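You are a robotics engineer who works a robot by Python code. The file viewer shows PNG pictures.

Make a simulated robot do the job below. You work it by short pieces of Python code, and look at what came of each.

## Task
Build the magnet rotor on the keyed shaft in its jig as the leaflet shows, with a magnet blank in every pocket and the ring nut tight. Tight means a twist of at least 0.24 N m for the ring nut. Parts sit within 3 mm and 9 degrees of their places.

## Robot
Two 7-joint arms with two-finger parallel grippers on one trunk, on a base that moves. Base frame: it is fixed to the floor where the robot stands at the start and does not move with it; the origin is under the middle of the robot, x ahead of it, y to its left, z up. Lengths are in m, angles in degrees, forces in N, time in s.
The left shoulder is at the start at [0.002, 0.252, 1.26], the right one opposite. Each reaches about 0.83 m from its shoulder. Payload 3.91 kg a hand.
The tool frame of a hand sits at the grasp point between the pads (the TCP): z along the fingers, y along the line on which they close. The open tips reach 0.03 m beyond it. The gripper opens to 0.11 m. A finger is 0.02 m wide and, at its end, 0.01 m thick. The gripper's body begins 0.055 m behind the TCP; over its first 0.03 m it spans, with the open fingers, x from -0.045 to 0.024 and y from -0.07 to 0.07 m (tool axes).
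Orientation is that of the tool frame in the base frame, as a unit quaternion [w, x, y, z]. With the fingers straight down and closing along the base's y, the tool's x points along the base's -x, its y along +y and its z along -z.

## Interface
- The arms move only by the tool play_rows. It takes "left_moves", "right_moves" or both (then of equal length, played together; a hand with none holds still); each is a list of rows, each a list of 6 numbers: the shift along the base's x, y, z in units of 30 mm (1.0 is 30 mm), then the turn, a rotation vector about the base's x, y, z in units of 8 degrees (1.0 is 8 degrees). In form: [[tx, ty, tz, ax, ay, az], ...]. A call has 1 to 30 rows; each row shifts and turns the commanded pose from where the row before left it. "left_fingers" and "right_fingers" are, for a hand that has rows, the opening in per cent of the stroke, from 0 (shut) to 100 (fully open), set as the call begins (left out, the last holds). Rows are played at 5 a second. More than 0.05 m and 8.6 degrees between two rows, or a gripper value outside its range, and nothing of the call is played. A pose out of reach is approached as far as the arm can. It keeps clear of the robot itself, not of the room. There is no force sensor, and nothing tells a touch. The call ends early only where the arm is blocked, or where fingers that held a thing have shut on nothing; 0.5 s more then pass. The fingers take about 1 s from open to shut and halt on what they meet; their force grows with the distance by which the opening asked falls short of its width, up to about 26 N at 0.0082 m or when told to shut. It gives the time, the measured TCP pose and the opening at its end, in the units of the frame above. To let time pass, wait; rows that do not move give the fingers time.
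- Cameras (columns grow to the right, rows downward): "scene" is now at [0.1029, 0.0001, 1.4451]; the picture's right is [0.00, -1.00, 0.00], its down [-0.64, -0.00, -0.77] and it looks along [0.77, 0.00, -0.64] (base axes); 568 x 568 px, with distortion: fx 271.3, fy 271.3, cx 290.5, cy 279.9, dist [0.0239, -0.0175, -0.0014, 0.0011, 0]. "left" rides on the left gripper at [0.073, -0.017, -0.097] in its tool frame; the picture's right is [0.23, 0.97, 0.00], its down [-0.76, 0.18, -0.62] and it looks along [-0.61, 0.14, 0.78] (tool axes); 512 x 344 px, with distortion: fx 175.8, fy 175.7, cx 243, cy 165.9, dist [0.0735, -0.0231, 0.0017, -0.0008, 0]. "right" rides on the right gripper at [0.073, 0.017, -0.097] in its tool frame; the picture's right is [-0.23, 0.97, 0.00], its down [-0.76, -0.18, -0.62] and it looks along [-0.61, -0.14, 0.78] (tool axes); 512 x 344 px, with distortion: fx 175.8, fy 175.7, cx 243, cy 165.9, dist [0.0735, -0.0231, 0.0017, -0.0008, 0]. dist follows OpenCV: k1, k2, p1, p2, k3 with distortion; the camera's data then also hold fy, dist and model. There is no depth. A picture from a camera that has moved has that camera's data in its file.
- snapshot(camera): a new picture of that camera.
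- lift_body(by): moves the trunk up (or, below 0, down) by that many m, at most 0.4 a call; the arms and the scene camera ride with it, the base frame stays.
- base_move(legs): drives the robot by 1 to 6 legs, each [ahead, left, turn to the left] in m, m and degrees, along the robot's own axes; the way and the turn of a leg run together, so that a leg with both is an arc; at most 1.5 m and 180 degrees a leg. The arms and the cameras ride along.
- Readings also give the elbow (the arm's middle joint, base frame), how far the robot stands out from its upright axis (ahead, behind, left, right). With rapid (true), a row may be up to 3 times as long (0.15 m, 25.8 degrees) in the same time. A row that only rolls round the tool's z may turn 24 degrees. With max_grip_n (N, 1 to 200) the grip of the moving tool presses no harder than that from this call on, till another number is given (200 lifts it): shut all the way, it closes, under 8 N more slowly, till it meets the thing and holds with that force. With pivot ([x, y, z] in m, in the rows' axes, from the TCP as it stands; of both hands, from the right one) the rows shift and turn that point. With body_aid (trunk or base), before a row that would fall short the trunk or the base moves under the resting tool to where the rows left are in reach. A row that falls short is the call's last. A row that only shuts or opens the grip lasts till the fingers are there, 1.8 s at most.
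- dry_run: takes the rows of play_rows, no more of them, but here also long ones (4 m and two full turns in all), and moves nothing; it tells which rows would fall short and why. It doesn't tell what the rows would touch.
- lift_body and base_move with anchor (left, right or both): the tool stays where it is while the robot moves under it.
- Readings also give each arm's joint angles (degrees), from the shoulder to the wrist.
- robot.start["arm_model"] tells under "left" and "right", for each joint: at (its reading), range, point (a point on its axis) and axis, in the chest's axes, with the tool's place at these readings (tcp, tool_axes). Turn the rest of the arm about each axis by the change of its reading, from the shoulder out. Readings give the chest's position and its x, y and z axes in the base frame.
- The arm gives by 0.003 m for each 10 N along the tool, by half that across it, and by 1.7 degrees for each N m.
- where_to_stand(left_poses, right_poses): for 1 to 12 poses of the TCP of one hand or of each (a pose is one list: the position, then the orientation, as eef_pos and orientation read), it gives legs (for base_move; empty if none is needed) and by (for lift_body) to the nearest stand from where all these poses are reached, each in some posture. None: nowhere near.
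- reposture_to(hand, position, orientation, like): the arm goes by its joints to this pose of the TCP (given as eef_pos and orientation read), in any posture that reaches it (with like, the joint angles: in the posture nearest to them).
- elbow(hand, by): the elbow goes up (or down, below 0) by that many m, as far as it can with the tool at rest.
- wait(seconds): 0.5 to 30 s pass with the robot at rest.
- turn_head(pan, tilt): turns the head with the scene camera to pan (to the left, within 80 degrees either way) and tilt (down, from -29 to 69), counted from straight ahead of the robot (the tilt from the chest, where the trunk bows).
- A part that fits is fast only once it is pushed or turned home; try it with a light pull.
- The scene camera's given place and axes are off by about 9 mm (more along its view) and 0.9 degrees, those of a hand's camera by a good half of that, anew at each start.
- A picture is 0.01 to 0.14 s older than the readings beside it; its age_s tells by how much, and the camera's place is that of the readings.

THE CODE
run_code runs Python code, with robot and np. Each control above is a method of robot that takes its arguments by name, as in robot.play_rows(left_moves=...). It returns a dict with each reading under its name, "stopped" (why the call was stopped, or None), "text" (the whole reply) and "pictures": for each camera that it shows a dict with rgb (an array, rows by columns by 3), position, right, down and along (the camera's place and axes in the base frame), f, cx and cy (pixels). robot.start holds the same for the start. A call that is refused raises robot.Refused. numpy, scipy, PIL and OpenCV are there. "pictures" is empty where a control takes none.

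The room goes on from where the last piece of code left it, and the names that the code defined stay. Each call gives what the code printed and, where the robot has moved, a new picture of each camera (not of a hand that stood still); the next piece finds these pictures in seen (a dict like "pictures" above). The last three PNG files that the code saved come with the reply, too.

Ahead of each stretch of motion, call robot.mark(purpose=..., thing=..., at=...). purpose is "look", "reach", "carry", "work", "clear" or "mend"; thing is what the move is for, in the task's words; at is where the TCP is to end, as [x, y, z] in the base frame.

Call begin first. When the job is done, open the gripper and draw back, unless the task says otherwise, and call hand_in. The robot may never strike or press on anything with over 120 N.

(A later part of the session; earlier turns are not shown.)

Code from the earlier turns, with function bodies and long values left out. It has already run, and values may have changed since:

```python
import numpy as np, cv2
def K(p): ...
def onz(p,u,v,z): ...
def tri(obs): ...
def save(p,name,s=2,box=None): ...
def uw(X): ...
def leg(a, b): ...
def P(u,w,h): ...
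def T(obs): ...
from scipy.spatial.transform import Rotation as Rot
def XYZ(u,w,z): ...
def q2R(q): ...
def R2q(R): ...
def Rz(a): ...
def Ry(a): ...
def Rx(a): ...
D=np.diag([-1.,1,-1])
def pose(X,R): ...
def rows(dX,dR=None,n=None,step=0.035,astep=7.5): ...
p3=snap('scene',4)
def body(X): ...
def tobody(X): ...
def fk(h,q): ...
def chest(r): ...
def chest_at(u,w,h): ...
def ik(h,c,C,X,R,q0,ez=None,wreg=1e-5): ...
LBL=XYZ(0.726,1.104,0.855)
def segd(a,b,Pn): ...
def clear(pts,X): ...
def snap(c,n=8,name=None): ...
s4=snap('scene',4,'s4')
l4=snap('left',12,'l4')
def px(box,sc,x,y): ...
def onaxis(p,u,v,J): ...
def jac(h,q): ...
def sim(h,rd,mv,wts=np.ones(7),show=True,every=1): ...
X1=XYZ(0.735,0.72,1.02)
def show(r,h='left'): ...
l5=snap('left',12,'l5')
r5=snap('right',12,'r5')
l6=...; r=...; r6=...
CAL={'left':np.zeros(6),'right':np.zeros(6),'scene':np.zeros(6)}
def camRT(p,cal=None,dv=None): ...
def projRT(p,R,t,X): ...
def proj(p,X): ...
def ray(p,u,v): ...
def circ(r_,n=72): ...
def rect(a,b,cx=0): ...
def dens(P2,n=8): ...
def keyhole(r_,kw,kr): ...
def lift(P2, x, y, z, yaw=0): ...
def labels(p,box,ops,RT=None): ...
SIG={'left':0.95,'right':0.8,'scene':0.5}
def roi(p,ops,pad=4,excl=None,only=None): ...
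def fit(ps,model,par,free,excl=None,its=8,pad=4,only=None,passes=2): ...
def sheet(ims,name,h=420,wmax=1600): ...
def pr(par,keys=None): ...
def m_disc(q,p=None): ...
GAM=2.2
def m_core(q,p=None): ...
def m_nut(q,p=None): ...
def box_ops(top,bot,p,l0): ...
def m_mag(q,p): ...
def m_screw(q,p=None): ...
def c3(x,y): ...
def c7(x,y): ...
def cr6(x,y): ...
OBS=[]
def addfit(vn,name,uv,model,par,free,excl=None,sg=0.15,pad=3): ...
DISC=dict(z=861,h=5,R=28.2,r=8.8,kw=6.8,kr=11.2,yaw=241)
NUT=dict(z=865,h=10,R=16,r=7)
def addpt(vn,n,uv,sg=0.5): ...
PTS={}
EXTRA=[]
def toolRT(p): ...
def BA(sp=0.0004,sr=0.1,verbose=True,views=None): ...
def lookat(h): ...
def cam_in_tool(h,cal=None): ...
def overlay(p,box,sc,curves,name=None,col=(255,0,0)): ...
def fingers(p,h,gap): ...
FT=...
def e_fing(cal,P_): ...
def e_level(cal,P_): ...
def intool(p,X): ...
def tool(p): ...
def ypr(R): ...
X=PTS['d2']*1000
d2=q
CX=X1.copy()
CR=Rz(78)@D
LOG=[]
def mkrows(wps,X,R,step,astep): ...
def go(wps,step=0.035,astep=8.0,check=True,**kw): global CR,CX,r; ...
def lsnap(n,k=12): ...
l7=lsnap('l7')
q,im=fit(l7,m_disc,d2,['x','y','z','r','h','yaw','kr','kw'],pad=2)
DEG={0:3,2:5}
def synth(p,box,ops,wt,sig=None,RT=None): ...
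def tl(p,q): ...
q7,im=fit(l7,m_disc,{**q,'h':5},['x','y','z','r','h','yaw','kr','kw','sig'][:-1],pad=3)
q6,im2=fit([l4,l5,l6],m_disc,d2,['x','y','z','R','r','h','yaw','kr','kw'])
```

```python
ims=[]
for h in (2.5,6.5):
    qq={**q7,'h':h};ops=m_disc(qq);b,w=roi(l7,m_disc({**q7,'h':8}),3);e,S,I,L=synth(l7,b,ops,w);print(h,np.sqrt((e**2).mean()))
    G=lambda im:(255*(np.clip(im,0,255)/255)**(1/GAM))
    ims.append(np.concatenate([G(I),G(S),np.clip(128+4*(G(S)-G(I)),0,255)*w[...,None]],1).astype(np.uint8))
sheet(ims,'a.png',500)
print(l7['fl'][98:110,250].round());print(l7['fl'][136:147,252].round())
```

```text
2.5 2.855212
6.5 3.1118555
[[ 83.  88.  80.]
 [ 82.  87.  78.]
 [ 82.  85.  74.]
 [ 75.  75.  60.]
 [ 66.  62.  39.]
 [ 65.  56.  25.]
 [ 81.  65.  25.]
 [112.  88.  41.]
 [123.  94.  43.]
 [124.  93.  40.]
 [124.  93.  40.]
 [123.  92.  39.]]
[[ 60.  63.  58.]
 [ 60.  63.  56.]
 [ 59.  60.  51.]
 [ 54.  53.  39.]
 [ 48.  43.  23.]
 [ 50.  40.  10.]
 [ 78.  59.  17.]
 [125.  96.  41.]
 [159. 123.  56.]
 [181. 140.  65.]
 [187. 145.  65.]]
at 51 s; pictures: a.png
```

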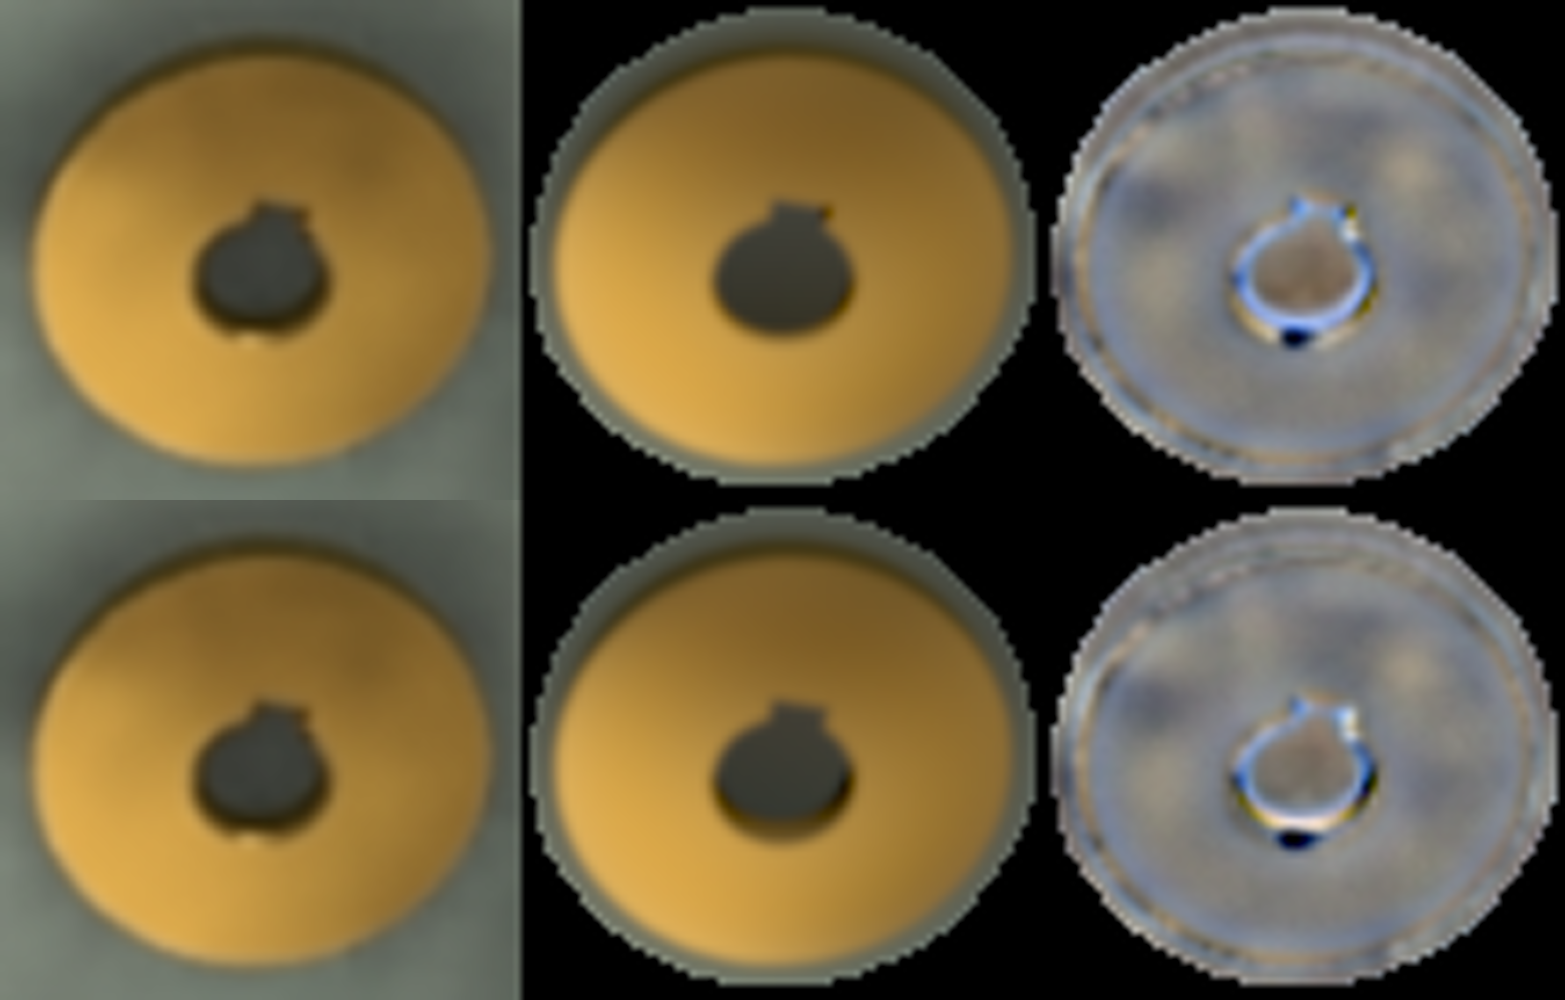

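```python
def m_disc(q,p=None):
    a=(q['x'],q['y']);o=circ(q['R']);k=keyhole(q['r'],q['kw'],q['kr']);z=q['z'];zb=z-q['h'];c=q['c'];ck=q['ck']
    kc=keyhole(q['r']+c,q['kw']+2*ck,q['kr']+q.get('cr',0))
    return [('hull',1,lift(o,*a,z),lift(o,*a,zb)),('poly',2,lift(o,*a,z)),('poly',5,lift(kc,*a,z,q['yaw'])),('poly',3,lift(k,*a,z-c,q['yaw'])),('and',4,lift(k,*a,z-c,q['yaw']),lift(k,*a,zb+c,q['yaw']))]
DEG={0:3,2:5,5:2,3:0,4:0}
def spot(p,X,rad=2.6): return proj(p,X)[0]+circ(rad,12)
ims=[]
for y0 in (238,246):
    q0={**q7,'h':6.5,'r':8.4,'c':1.0,'ck':0.8,'kw':6,'R':28.5,'yaw':y0}
    qq,im=fit(l7,m_disc,q0,['x','y','z','r','h','yaw','kr','kw','c','ck'],pad=3,excl=[np.array([248,143.3])+circ(2.6,12)],its=15);print(pr(qq),tl(l7,qq));ims+=im
sheet(ims,'a.png',900)
save(r6,'b.png',10,(230,25,300,170));save(r5,'c.png',12,(290,0,385,100))
```

```text
{'z': 865.97, 'h': 7.92, 'R': 28.5, 'r': 8.17, 'kw': 5.75, 'kr': 10.91, 'yaw': 241.6, 'x': 1016.36, 'y': -87.89, 'rms': 2.28, 'c': 1.0, 'ck': 0.87} [-2.23  1.33 41.88]
{'z': 866.07, 'h': 7.78, 'R': 28.5, 'r': 8.14, 'kw': 5.41, 'kr': 10.87, 'yaw': 241.61, 'x': 1016.34, 'y': -87.93, 'rms': 2.28, 'c': 1.03, 'ck': 0.94} [-2.19  1.33 41.78]
at 51 s; pictures: a.png, b.png, c.png
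```

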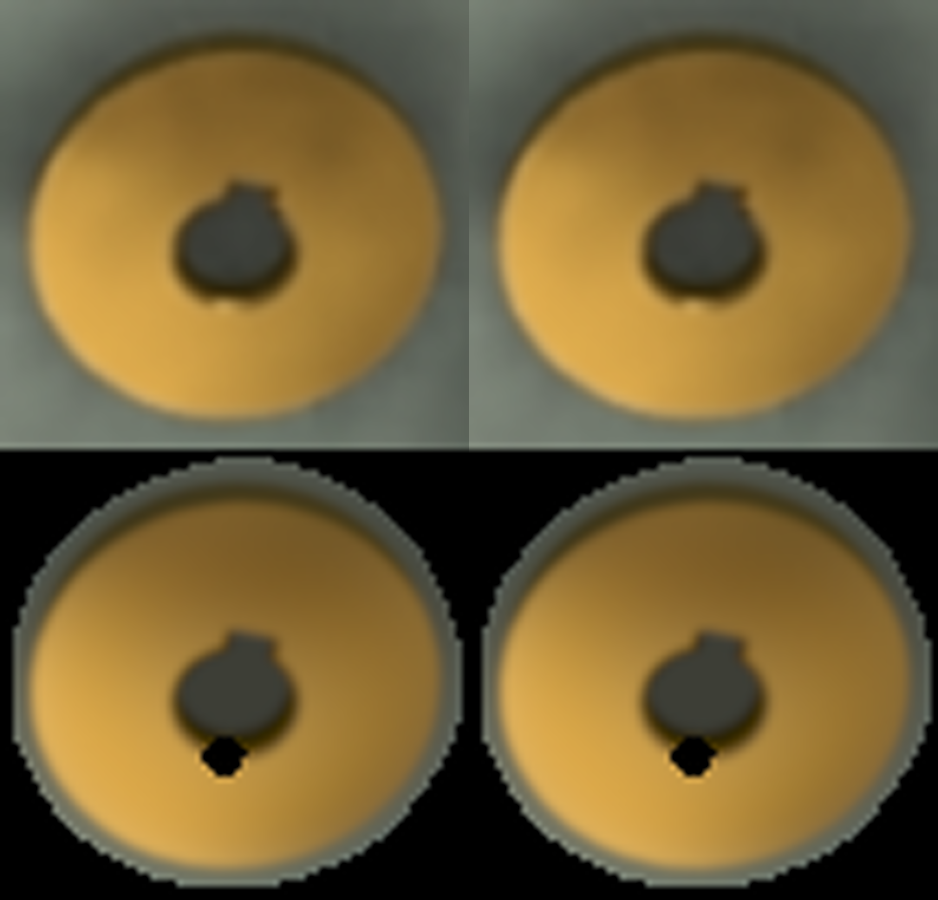

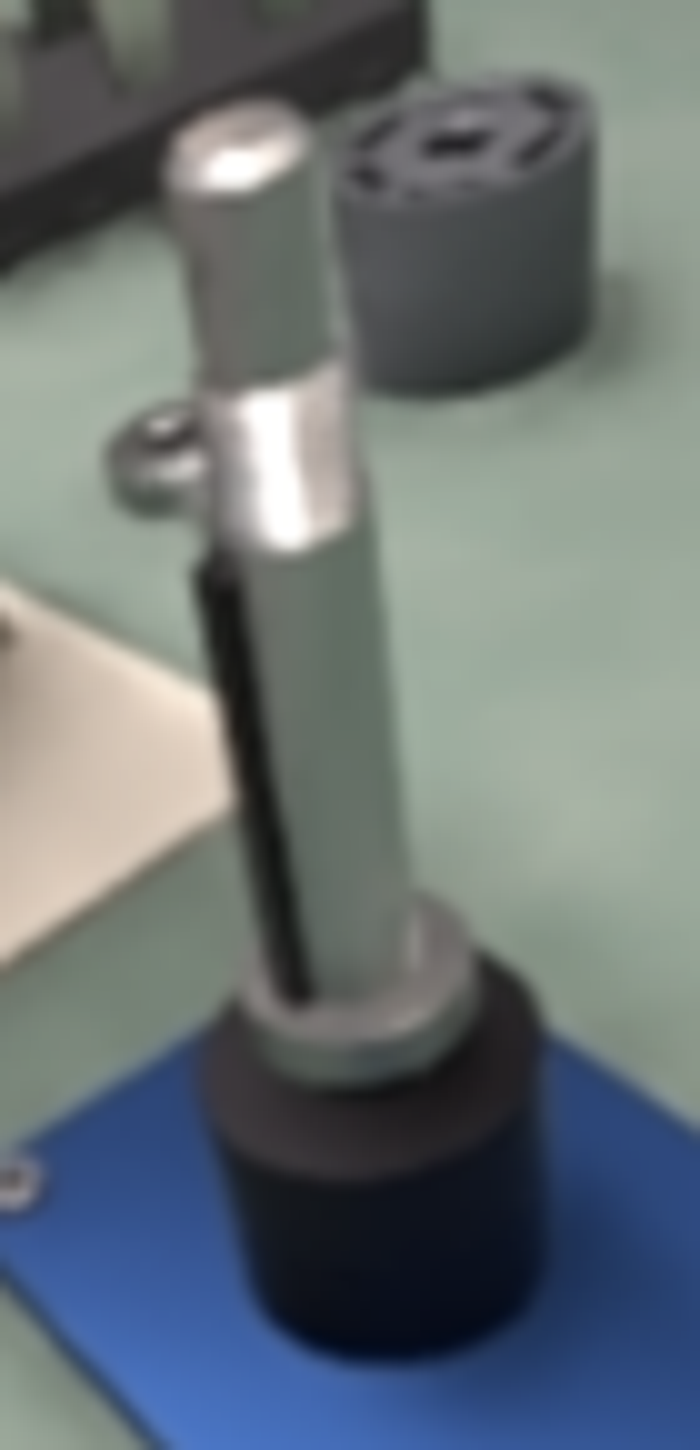

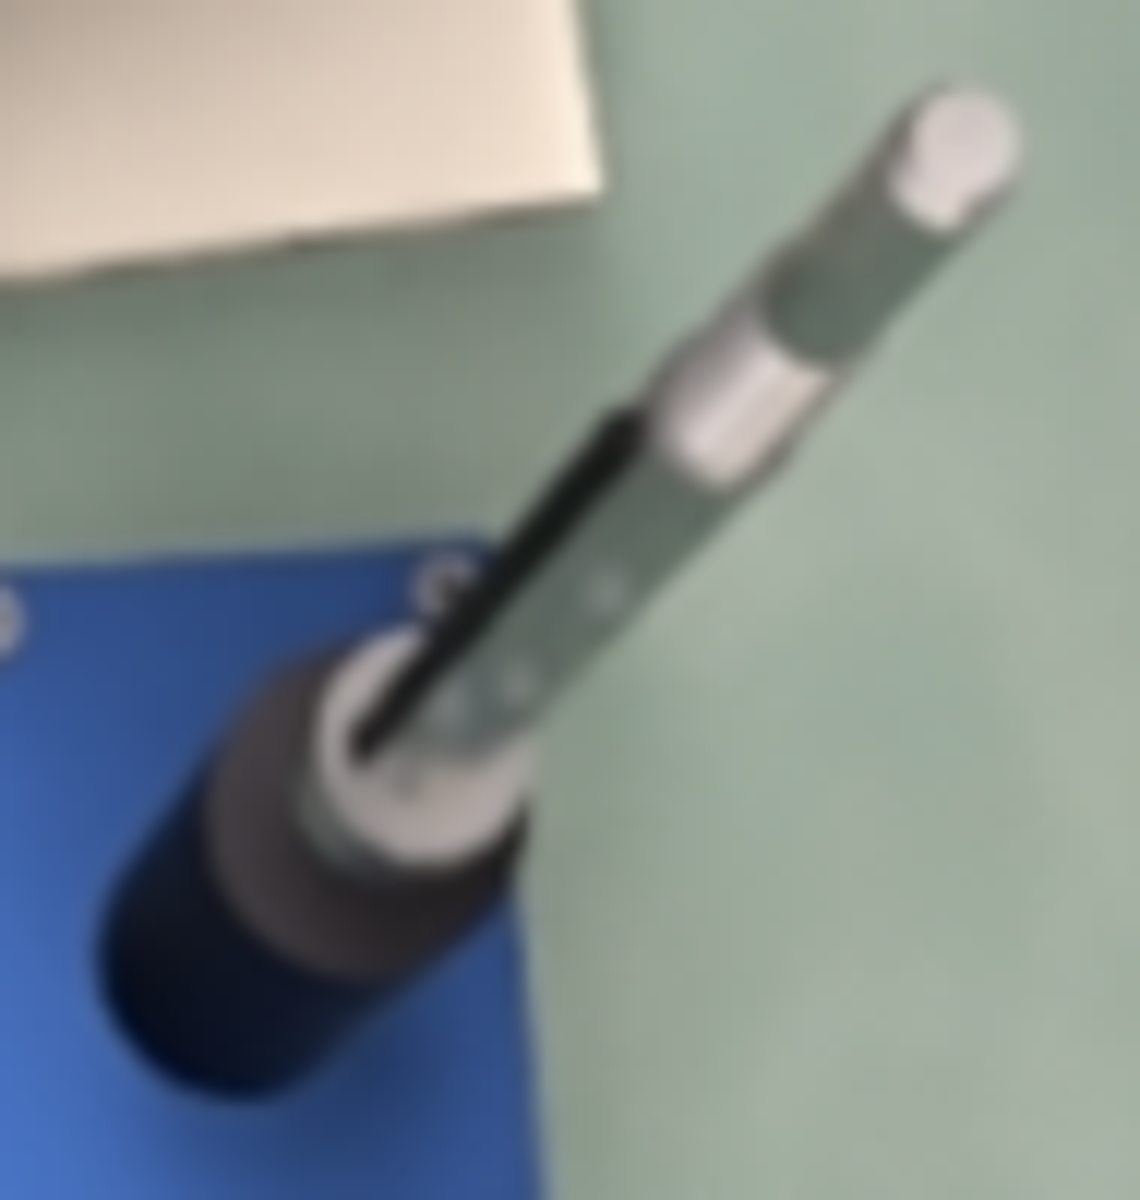

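```python
DISC={**qq,'h':7.0,'kw':5.6}
Z6=[[0.]*6]
def grip(pct,**kw):
    global r
    r=robot.play_rows(left_moves=Z6,left_fingers=pct,**kw);show(r)
go([(CX+CR@np.array([-2.2,1.3,18])/1000,61.3,2)])
grip(0)
l8=lsnap('l8');save(l8,'a.png',6,(130,70,370,220))
```

```text
51.6 None left [0.7085 0.7312 0.8903] ypr [61.18 -0.14 -0.22] gap 0.0789 [98.8, 115.7, -122.8, 92.6, 87.7, -59.0, -43.0] elbow [0.615 0.975 1.24 ] [-0.515, -0.001]
   meas-cmd mm [-1.2 -3.1  0.3]
52.6 None left [0.7084 0.7311 0.8902] ypr [61.18 -0.1  -0.06] gap 0.0572 [98.8, 115.7, -122.7, 92.7, 87.7, -59.0, -42.9] elbow [0.614 0.978 1.238] [-0.515, -0.001]
   snap-cmd l8 [-1.  -3.5  1.9] [61.27 -0.04 -0.13]
at 53 s; pictures: scene, left, a.png
```

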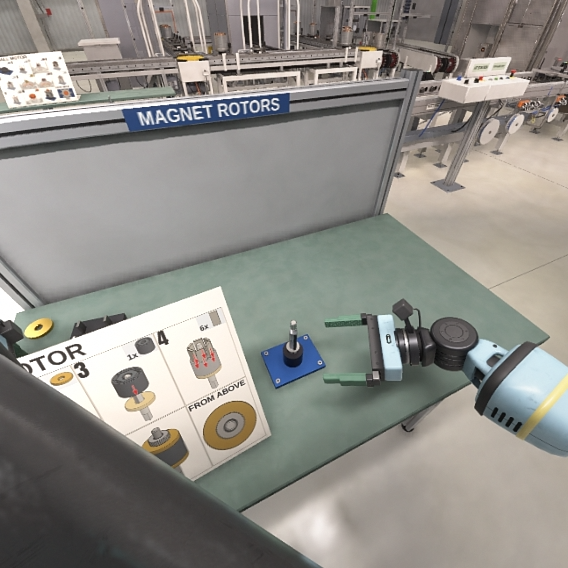

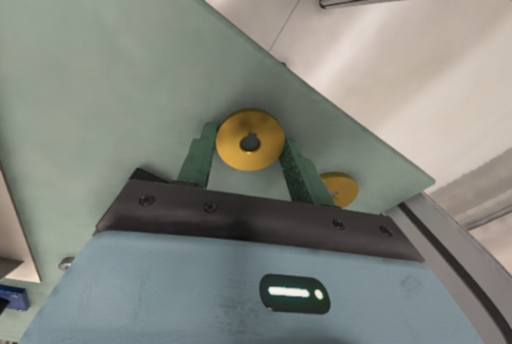

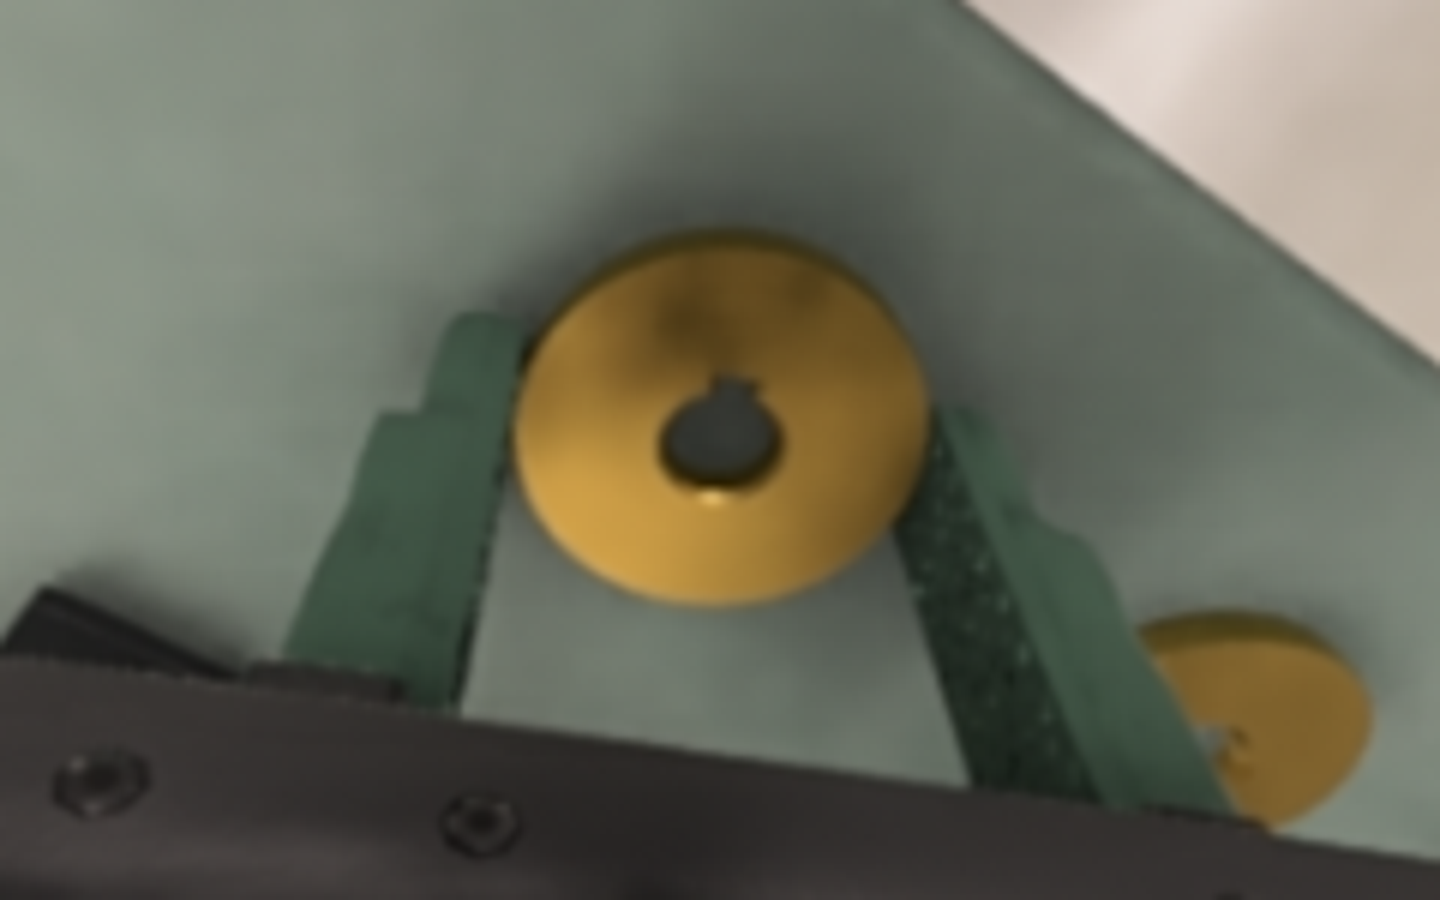

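```python
def fingmask(gap,h='left',grow=0.0008):
    out=[]
    for sg in(-1,1):
        y=sg*(gap/2-grow);y2=sg*(gap/2+0.012);y3=sg*(gap/2+0.022)
        X=np.array([[x,yy,z] for x in(-.0105,.0105) for yy,z in[(y,.031),(y2,.031),(y,-.055),(y3,-.055),(y3-sg*.003,0.003)]])
        out.append(cv2.convexHull(projRT(l4,*cam_in_tool(h),X).astype(np.float32))[:,0])
    out.append(np.array([[60,230],[128,176],[395,212],[440,270],[440,344],[0,344]]))
    return out
def fromtool(p,x): Rt,t=tool(p);return t+Rt@np.array(x)
def fit_held_disc(p,z=24,yaw=180):
    X=fromtool(p,[0,0,z/1000])*1000;ps=ypr(tool(p)[0])[0]
    q,im=fit(p,m_disc,{**DISC,'x':X[0],'y':X[1],'z':X[2],'yaw':ps+yaw,'R':28.65},['x','y','z','yaw'],pad=3,excl=fingmask(0.0572)+[np.array([248.3,152.3])+circ(3,12)],its=12)
    print('held disc',tl(p,q),'yaw rel',round(q['yaw']-ps,2),'rms',round(q['rms'],2));return q,im
q,im=fit_held_disc(l8)
print('TR',T([(s4,221,286.5),(p3|{'cam':'scene'},55+1322/7-.5,190+76/7-.5)]),uw(onz(s4,221,286.5,1.136)),'BR',uw(onz(r5,*c3(714,87),0.861)),uw(onz(s4,270.5,433,0.861)))
print(uw(PTS['top']))
wps=[(CX+[0,0,0.04],61.3,2),(XYZ(0.82,0.71,1.01),75,4),(XYZ(1.10,0.72,1.06),105,7),(XYZ(1.22,0.80,1.075),120,4),(np.r_[PTS['top'][:2],1.075],131.5,5)]
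mv,_,_=mkrows(wps+[(np.r_[PTS['top'][:2],0.945],131.5,4)],CX,CR,0.035,8);sim('left',r,mv);print(robot.dry_run(left_moves=mv)['text'])
```

```text
held disc [-1.16  0.47 24.97] yaw rel 183.8 rms 3.01
TR (array([1.143, 0.925, 1.128]), [array([ 0.8, -0.7]), array([-0.6,  0.3])]) [1.141 0.935 1.136] BR [1.154 1.067 0.861] [1.154 1.067 0.861]
[1.253 0.946 1.004]
0 [  98.  117. -118.   95.   87.  -62.  -43.] [0.708 0.731 0.91 ] [0.61  0.986 1.244] [0.064 0.062 0.25 ]
1 [  97.  119. -114.   96.   87.  -66.  -43.] [0.708 0.731 0.93 ] [0.606 0.993 1.247] [0.069 0.066 0.248]
2 [  97.  118. -111.   99.   87.  -69.  -35.] [0.735 0.726 0.95 ] [0.61  0.986 1.25 ] [0.069 0.068 0.25 ]
3 [  97.  116. -107.  102.   87.  -73.  -27.] [0.762 0.721 0.97 ] [0.615 0.976 1.252] [0.066 0.071 0.252]
4 [  97.  114. -104.  104.   87.  -77.  -20.] [0.789 0.716 0.99 ] [0.621 0.965 1.252] [0.064 0.075 0.254]
5 [  98.  111. -101.  105.   87.  -80.  -13.] [0.816 0.711 1.01 ] [0.629 0.951 1.253] [0.061 0.079 0.257]
6 [  98.  107. -100.  107.   87.  -82.   -2.] [0.856 0.712 1.018] [0.643 0.931 1.253] [0.059 0.081 0.251]
7 [ 99. 102. -99. 109.  87. -83.   8.] [0.896 0.714 1.025] [0.661 0.91  1.254] [0.059 0.086 0.246]
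8 [ 99.  97. -99. 109.  88. -84.  18.] [0.936 0.715 1.032] [0.682 0.888 1.255] [0.061 0.093 0.241]
9 [100.  91. -98. 108.  88. -85.  27.] [0.976 0.717 1.039] [0.708 0.867 1.257] [0.062 0.104 0.235]
10 [100.  85. -98. 107.  89. -86.  36.] [1.016 0.718 1.046] [0.736 0.848 1.259] [0.064 0.118 0.23 ]
11 [101.  79. -97. 105.  90. -86.  44.] [1.056 0.719 1.053] [0.768 0.831 1.262] [0.065 0.13  0.225]
12 [101.  73. -97. 101.  91. -87.  51.] [1.096 0.721 1.06 ] [0.803 0.817 1.266] [0.067 0.14  0.22 ]
13 [101.  69. -97. 102.  91. -87.  60.] [1.126 0.741 1.064] [0.825 0.81  1.268] [0.068 0.145 0.197]
14 [102.  64. -96. 103.  91. -87.  69.] [1.156 0.761 1.068] [0.85  0.805 1.27 ] [0.069 0.149 0.176]
15 [102.  60. -96. 102.  92. -88.  77.] [1.186 0.781 1.072] [0.878 0.801 1.273] [0.071 0.141 0.162]
16 [102.  55. -96. 101.  92. -88.  85.] [1.216 0.801 1.075] [0.907 0.8   1.276] [0.072 0.132 0.154]
17 [102.  53. -96. 105.  92. -88.  92.] [1.223 0.83  1.075] [0.915 0.8   1.277] [0.073 0.118 0.133]
18 [102.  51. -96. 109.  92. -87. 100.] [1.23  0.859 1.075] [0.926 0.8   1.278] [0.073 0.105 0.115]
19 [102.  49. -95. 112.  92. -87. 108.] [1.236 0.888 1.075] [0.94  0.801 1.279] [0.074 0.094 0.104]
20 [102.  46. -95. 115.  92. -87. 115.] [1.243 0.918 1.075] [0.956 0.803 1.28 ] [0.074 0.086 0.101]
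21 [102.  43. -95. 117.  92. -87. 123.] [1.25  0.947 1.075] [0.975 0.807 1.281] [0.075 0.08  0.104]
22 [ 99.  43. -97. 116.  89. -84. 123.] [1.25  0.947 1.043] [0.976 0.806 1.266] [0.067 0.054 0.104]
23 [ 96.  42. -99. 116.  85. -81. 123.] [1.25  0.947 1.01 ] [0.979 0.807 1.25 ] [0.059 0.03  0.104]
24 [  93.   42. -101.  114.   81.  -78.  123.] [1.25  0.947 0.978] [0.982 0.808 1.234] [0.05  0.006 0.104]
25 [  90.   41. -103.  112.   77.  -75.  123.] [1.25  0.947 0.945] [0.985 0.811 1.218] [ 0.04  -0.013  0.104]
every row is in reach
at 53 s; pictures: scene
```

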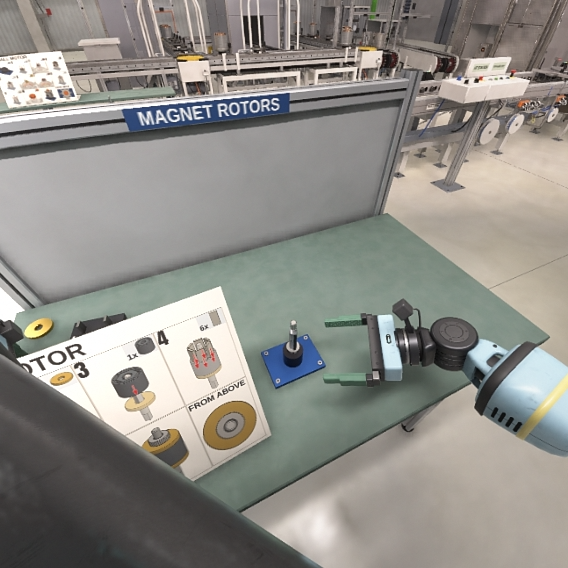

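```python
LBR=XYZ(1.154,1.067,0.858);LTR=XYZ(1.143,0.932,1.136)
LP=np.array([LBR+a*(LBL-LBR)+b*(LTR-LBR) for a in np.linspace(0,1,30) for b in np.linspace(0,1,15)])
robot.mark(purpose="carry",thing="first end disc",at=[1.5665,0.1084,0.952])
wps=[(CX+[0,0,0.04],61.3,2),(XYZ(0.82,0.71,1.01),75,4),(XYZ(1.10,0.72,1.055),105,7),(XYZ(1.22,0.80,1.062),120,4),(XYZ(1.255,0.905,1.06),130,4)]
go(wps)
l9=lsnap('l9');r9=snap('right',12,'r9');save(l9,'a.png',6,(130,0,370,200))
q,im=fit_held_disc(l9)
```

```text
58.0 None left [1.2551 0.9063 1.0653] ypr [129.59  -0.3   -0.37] gap 0.0572 [102.0, 45.1, -97.7, 111.2, 91.7, -84.8, 113.6] elbow [0.96  0.805 1.282] [-0.515, -0.001]
   meas-cmd mm [ 0.9 -0.9  5.3]
   snap-cmd l9 [ 0.4 -2.7  5.6] [129.75  -0.33  -0.35]
held disc [-1.38  0.43 25.32] yaw rel 181.17 rms 4.0
at 58 s; pictures: scene, left, a.png
```

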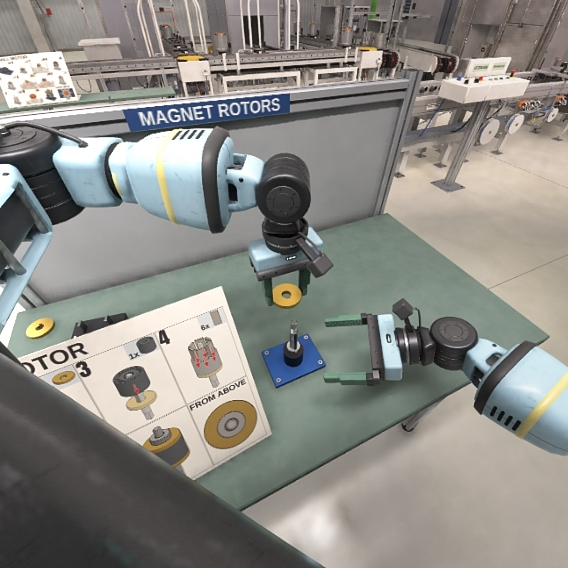

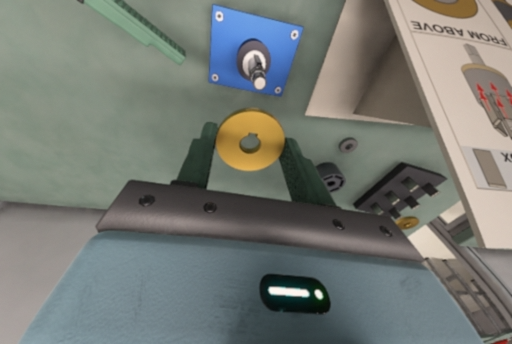

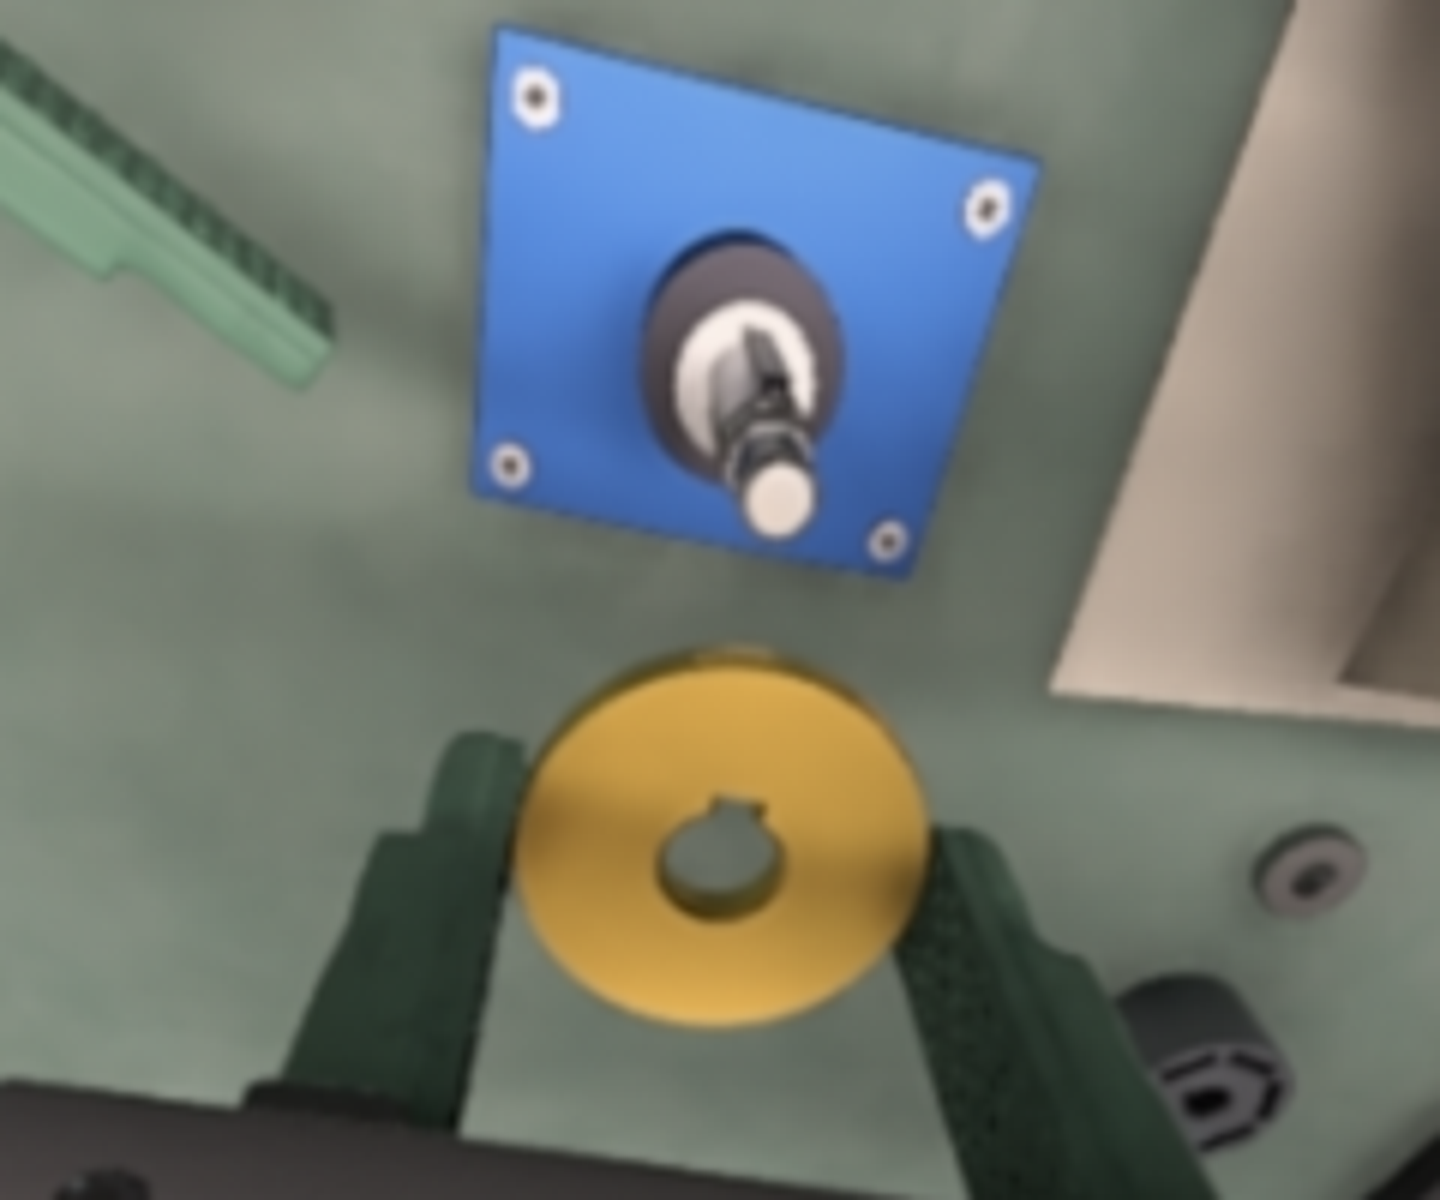

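```python
def c9(x,y): return px((130,0),6,x,y)
ims=[];SCR=dict(z=872,h=1,R=4.7,r=2)
for n,a in dict(sFR=(535,97),sFL=(987,209),sBR=(510,465),sBL=(887,541)).items(): addfit('l9',n,c9(*a),m_screw,SCR,['x','y','R','r'],pad=1,sg=0.12)
for n,a in dict(sFR=(764,929),sBR=(979,773),sFL=(554,715)).items(): addfit('r9',n,cr6(*a),m_screw,SCR,['x','y','R','r'],pad=1,sg=0.15)
for n,a in dict(sFR=(764,929),sBR=(979,773),sFL=(554,715)).items(): addfit('r6',n,cr6(*a),m_screw,SCR,['x','y','R','r'],pad=1,sg=0.15)
def m_dot(q,p=None): return [('poly',3,lift(circ(q['R']),q['x'],q['y'],q['z']))]
addfit('l9','top',c9(778,499),m_dot,dict(z=1004.3,R=5),['x','y','R'],pad=2,sg=0.2)
addfit('l9','nut',c9(1314,878),m_nut,{**NUT,'z':868.4,'R':15.3,'h':9},['x','y','R','r','h'],sg=0.25)
CORE=dict(z=898.4,h=40,R=28.6,r=9,kw=7,kr=11,yaw=27.3,pt=6.3,pw=19.5,pr=21)
addfit('l9','core',c9(1208,1098),m_core,CORE,['x','y'],excl=fingmask(0.0572),sg=0.25)
addfit('l7','d2',None,m_disc,DISC,['x','y','z'],excl=[np.array([248,143.3])+circ(2.6,12)])
addpt('l9','plate',c9(1048,692))
BA(sp=0.0008,sr=0.1)
print([o for o in OBS if o[0] in('r6','r9') and o[1][0]=='s'])
Jc=np.mean([PTS[n] for n in('sFR','sFL','sBR','sBL')],0);print(Jc*1000,np.degrees(np.arctan2(*(PTS['sFR']-PTS['sFL']+PTS['sBR']-PTS['sBL'])[[1,0]])))
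sheet(ims,'a.png',300);save(l9,'b.png',20,(232,35,278,95))
```

```text
l9 sFR {'R': 4.53, 'r': 2.08, 'x': 1625.99, 'y': 116.25, 'rms': 5.28}
l9 sFL {'R': 4.69, 'r': 2.21, 'x': 1551.98, 'y': 49.87, 'rms': 4.4}
l9 sBR {'R': 4.15, 'r': 2.52, 'x': 1579.52, 'y': 168.17, 'rms': 2.69}
l9 sBL {'R': 3.85, 'r': 2.87, 'x': 1505.54, 'y': 101.59, 'rms': 2.16}
r9 sFR {'R': 3.59, 'r': 2.96, 'x': 1625.99, 'y': 115.9, 'rms': 2.73}
r9 sBR {'R': 4.54, 'r': 2.5, 'x': 1579.44, 'y': 167.94, 'rms': 2.06}
r9 sFL {'R': 4.36, 'r': 2.26, 'x': 1551.63, 'y': 49.19, 'rms': 2.91}
r6 sFR {'R': 3.94, 'r': 2.92, 'x': 1626.39, 'y': 115.9, 'rms': 3.3}
r6 sBR {'R': 4.02, 'r': 2.94, 'x': 1579.8, 'y': 168.06, 'rms': 3.46}
r6 sFL {'R': 3.26, 'r': 2.9, 'x': 1551.93, 'y': 49.17, 'rms': 3.08}
l9 top {'R': 4.51, 'x': 1565.54, 'y': 108.14, 'rms': 4.93}
l9 nut {'h': 8.79, 'R': 16.06, 'r': 7.29, 'x': 1325.48, 'y': 45.99, 'rms': 1.95}
l9 core {'x': 1280.57, 'y': 109.35, 'rms': 1.31}
l7 d2 {'z': 866.1, 'x': 1016.34, 'y': -87.97, 'rms': 2.3}
left [-7.06  0.98 -5.77] [-0.33  0.57  0.8 ] sd [0.38 0.39 0.45] [0.13 0.12 0.09]
right [-3.11  0.78  0.87] [ 0.23  0.06 -0.22] sd [0.43 0.41 0.48] [0.14 0.13 0.1 ]
scene [-0.5  -1.1  19.82] [-0.03 -0.02 -0.5 ] sd [3.14 3.64 3.54] [0.36 0.32 0.32]
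l4 [-0.14  0.01 -0.77] [ 0.05 -0.03 -0.  ] rms 0.17 14
l5 [-0.46 -0.96  1.63] [-0.02  0.08  0.07] rms 0.14 15
l6 [ 0.24 -0.02 -0.29] [-0.02 -0.04  0.  ] rms 0.14 12
l7 [ 0.44 -0.08 -0.04] [0.   0.02 0.  ] rms 0.01 1
l9 [-0.15  0.26 -0.58] [-0.01  0.01  0.02] rms 0.11 8
r4 [ 0.63 -0.03 -0.71] [0.04 0.09 0.06] rms 0.1 2
r5 [ 0.39 -0.12  0.32] [-0.02  0.01  0.01] rms 0.19 5
r6 [-0.14  0.47 -0.29] [ 0.   -0.05 -0.07] rms 0.12 5
r9 [ 0.04  0.2  -0.15] [-0.01  0.01  0.  ] rms 0.01 3
s4 [-0.08 -0.17  1.75] [-0.01 -0.01 -0.13] rms 0.15 6
core [1279.4  109.3  898.1] [0.7 0.6 0.7]
d1 [950.3   1.2 864.1] [0.7 0.8 1.2]
d2 [1016.   -86.9  864.1] [0.6 0.7 1.2]
m1 [1173.6  -18.8  905.1] [0.6 0.6 0.8]
m2 [1127.1  -50.1  905.1] [0.6 0.6 0.8]
m3 [1148.9   18.6  905. ] [0.6 0.6 0.8]
m4 [1102.3  -13.   905. ] [0.6 0.6 0.8]
m5 [1124.    55.9  905. ] [0.7 0.7 0.8]
m6 [1077.1   24.7  904.9] [0.6 0.7 0.8]
nut [1324.9   45.7  868.2] [0.7 0.6 0.7]
plate [1434.5   85.5  862.1] [0.8 0.7 0.9]
rk1 [1212.2  -28.9  878.4] [0.8 0.7 1.3]
rk2 [1120.3  -90.5  876.3] [0.8 0.7 1.5]
rk3 [1039.5   32.4  879.7] [0.9 1.  1.7]
sBL [1505.5  101.4  871.9] [0.7 0.5 0.8]
sBR [1579.7  168.1  871.9] [0.6 0.5 0.8]
sFL [1552.    49.4  871.8] [0.6 0.6 0.8]
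sFR [1626.3  116.1  871.9] [0.5 0.5 0.8]
tc [842.2  19.5 854.5] [1.8 1.2 2.3]
top [1565.4  108.2 1003.6] [0.6 0.4 0.7]
cost 42.77842486774479 116
[('r9', 'sFR', np.float64(272.08201998253526), np.float64(184.71486763952805), 0.15), ('r9', 'sBR', np.float64(315.0039405859982), np.float64(153.28661197943816), 0.15), ('r9', 'sFL', np.float64(230.23007723352313), np.float64(141.98929514248863), 0.15), ('r6', 'sFR', np.float64(272.47693546986704), np.float64(185.18239824287707), 0.15), ('r6', 'sBR', np.float64(315.38397069862583), np.float64(153.80334488558677), 0.15), ('r6', 'sFL', np.float64(230.70015402317722), np.float64(142.4689914070545), 0.15)]
[1565.8901  108.756   871.9059] 41.93733397370885
at 58 s; pictures: a.png, b.png
```

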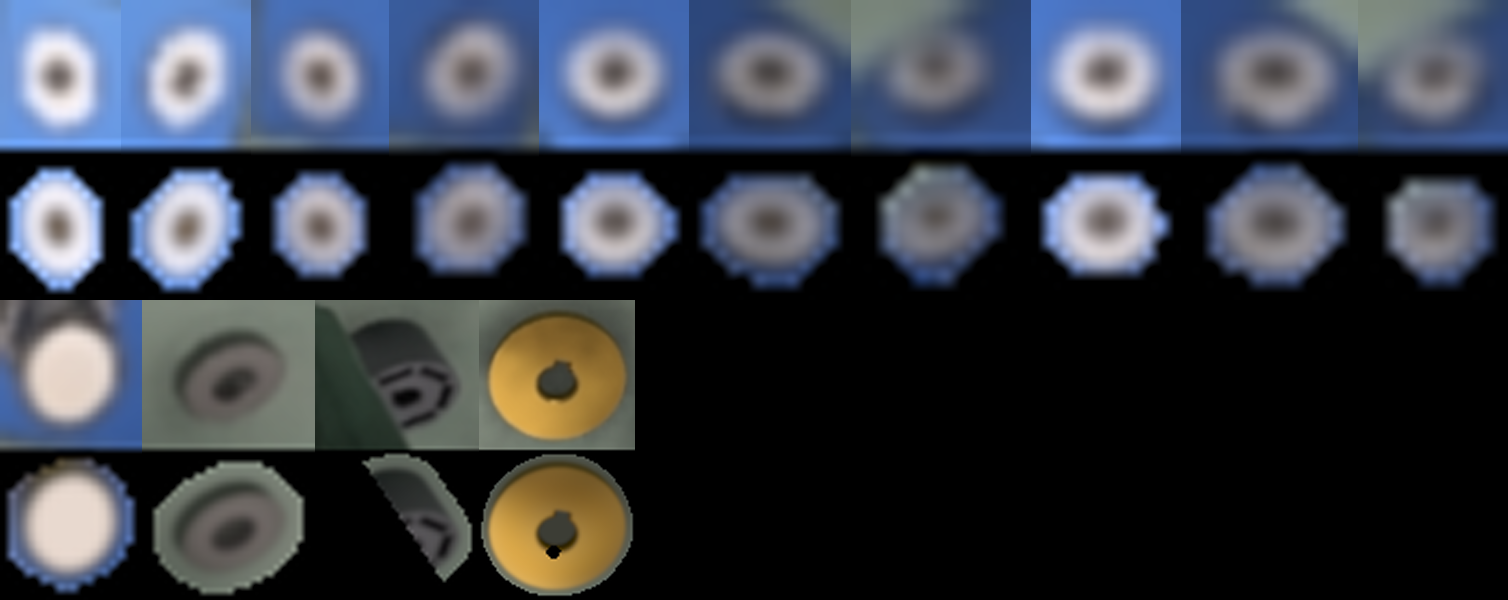

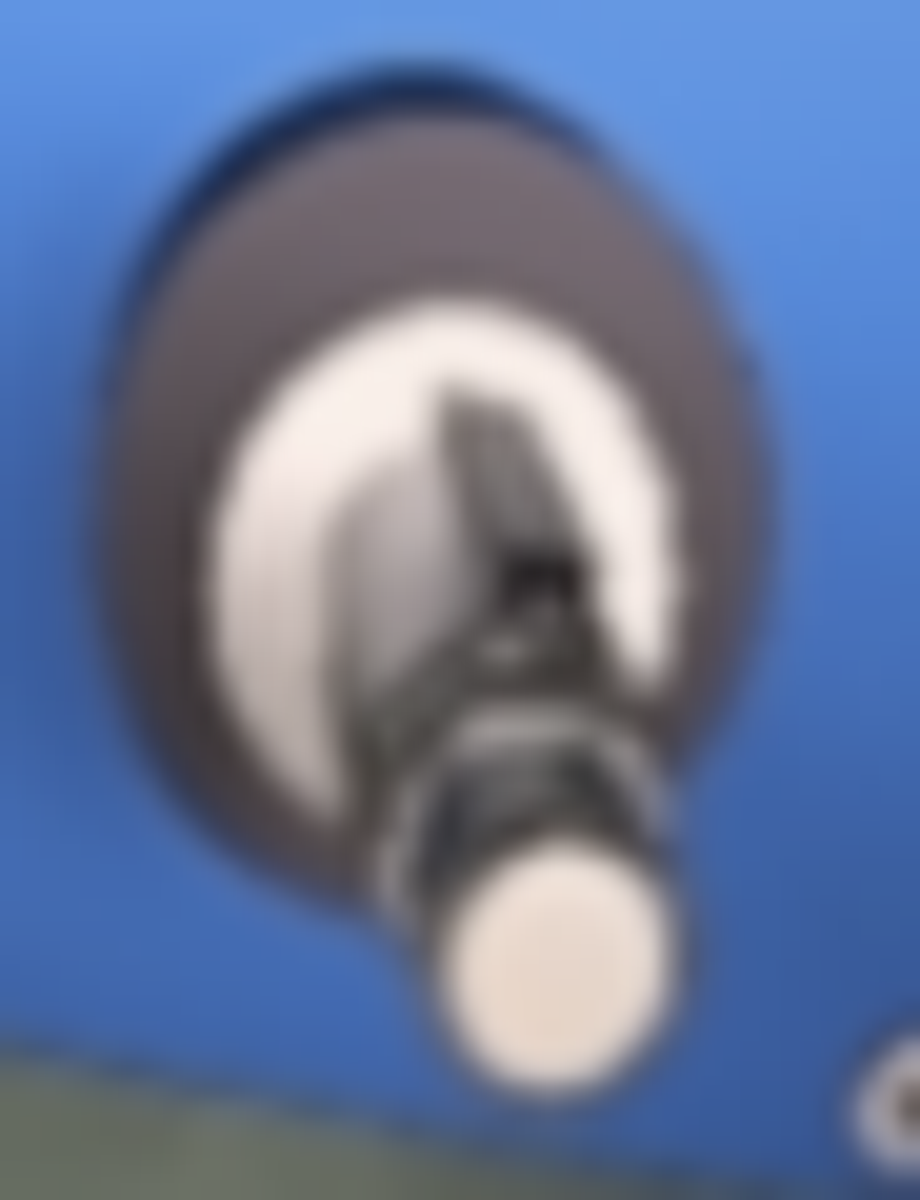

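```python
def onrad(p,u,v,J,rad):
    o,d=ray(p,u,v);a=d[:2]@d[:2];b=2*d[:2]@(o-J)[:2];c_=(o-J)[:2]@(o-J)[:2]-rad**2
    t=(-b-np.sqrt(max(b*b-4*a*c_,0)))/2/a;X=o+t*d;return round(X[2]*1000,1),round(np.degrees(np.arctan2(*(X-Jc)[[1,0]])),1)
b6=(230,25)
for n,a,rad in [('thread top',(285,385),.0062),('thread bot',(305,550),.0072),('key top',(208,565),.0095),('key bot',(293,1005),.0095),('collar top',(375,1045),.0125),('collar bot',(380,1085),.0125),('holder top',(385,1178),.019)]: print(n,onrad(r6,*px(b6,10,*a),Jc,rad))
def m_collar(q,p):
    a=(q['x'],q['y']);z=q['z'];k=rect(q['kr']-6,q['kw'],(q['kr']+6)/2)
    return [('poly',2,lift(circ(q['R']),*a,z)),('hull',5,lift(circ(q['r']),*a,z),lift(circ(q['r']),*a,z+55)),('hull',1,lift(k,*a,z,q['yaw']),lift(k,*a,z+50,q['yaw']))]
ex=[np.array([px((232,35),20,*a) for a in[(480,545),(600,555),(680,740),(700,1100),(360,1100),(330,720)]])]
q0=dict(x=1565.9,y=108.8,z=917,R=12.5,r=7.5,kr=9.7,kw=4.5,yaw=312)
q,im=fit(l9,m_collar,q0,['x','y','R','r','kr','kw','yaw'],excl=ex,pad=2,only=lambda q:lift(circ(q['R']),q['x'],q['y'],q['z']),its=15);print(pr(q));sheet(im,'a.png',900)
print('top in tool',intool(l9,PTS['top'])*1000,'jig',intool(l9,Jc)*1000,ypr(tool(l9)[0]),(tool(l9)[1]-CX)*1000)
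X=fromtool(l9,[0,0,.025])*1000;ps=ypr(tool(l9)[0])[0]
q,im=fit(l9,m_disc,{**DISC,'x':X[0],'y':X[1],'z':X[2],'yaw':ps+180,'R':28.65},['x','y','z','yaw','h','r','c','kw','ck'],pad=3,excl=fingmask(0.0572),its=12);print(pr(q),tl(l9,q),q['yaw']-ps)
sheet(im,'b.png',1000)
```

```text
thread top (np.float64(988.2), np.float64(17.0))
thread bot (np.float64(974.4), np.float64(14.4))
key top (np.float64(973.7), np.float64(-53.1))
key bot (np.float64(920.4), np.float64(-47.1))
collar top (np.float64(918.5), np.float64(13.2))
collar bot (np.float64(912.1), np.float64(12.9))
holder top (np.float64(903.1), np.float64(8.6))
{'x': 1565.24, 'y': 108.72, 'z': 917.0, 'R': 13.86, 'r': 7.79, 'kr': 10.39, 'kw': 5.16, 'yaw': 310.95, 'rms': 4.46}
top in tool [38.3724  0.7551 62.3883] jig [ 38.9984   0.8194 194.1181] [129.74  -0.33  -0.33] [ 0.5546 -2.6589  6.249 ]
{'z': 1041.11, 'h': 7.75, 'R': 28.65, 'r': 8.25, 'kw': 5.25, 'kr': 10.87, 'yaw': 310.54, 'x': 1540.32, 'y': 138.63, 'rms': 3.96, 'c': 0.86, 'ck': 0.9} [-1.3   0.4  25.15] 180.79916221933115
at 58 s; pictures: a.png, b.png
```

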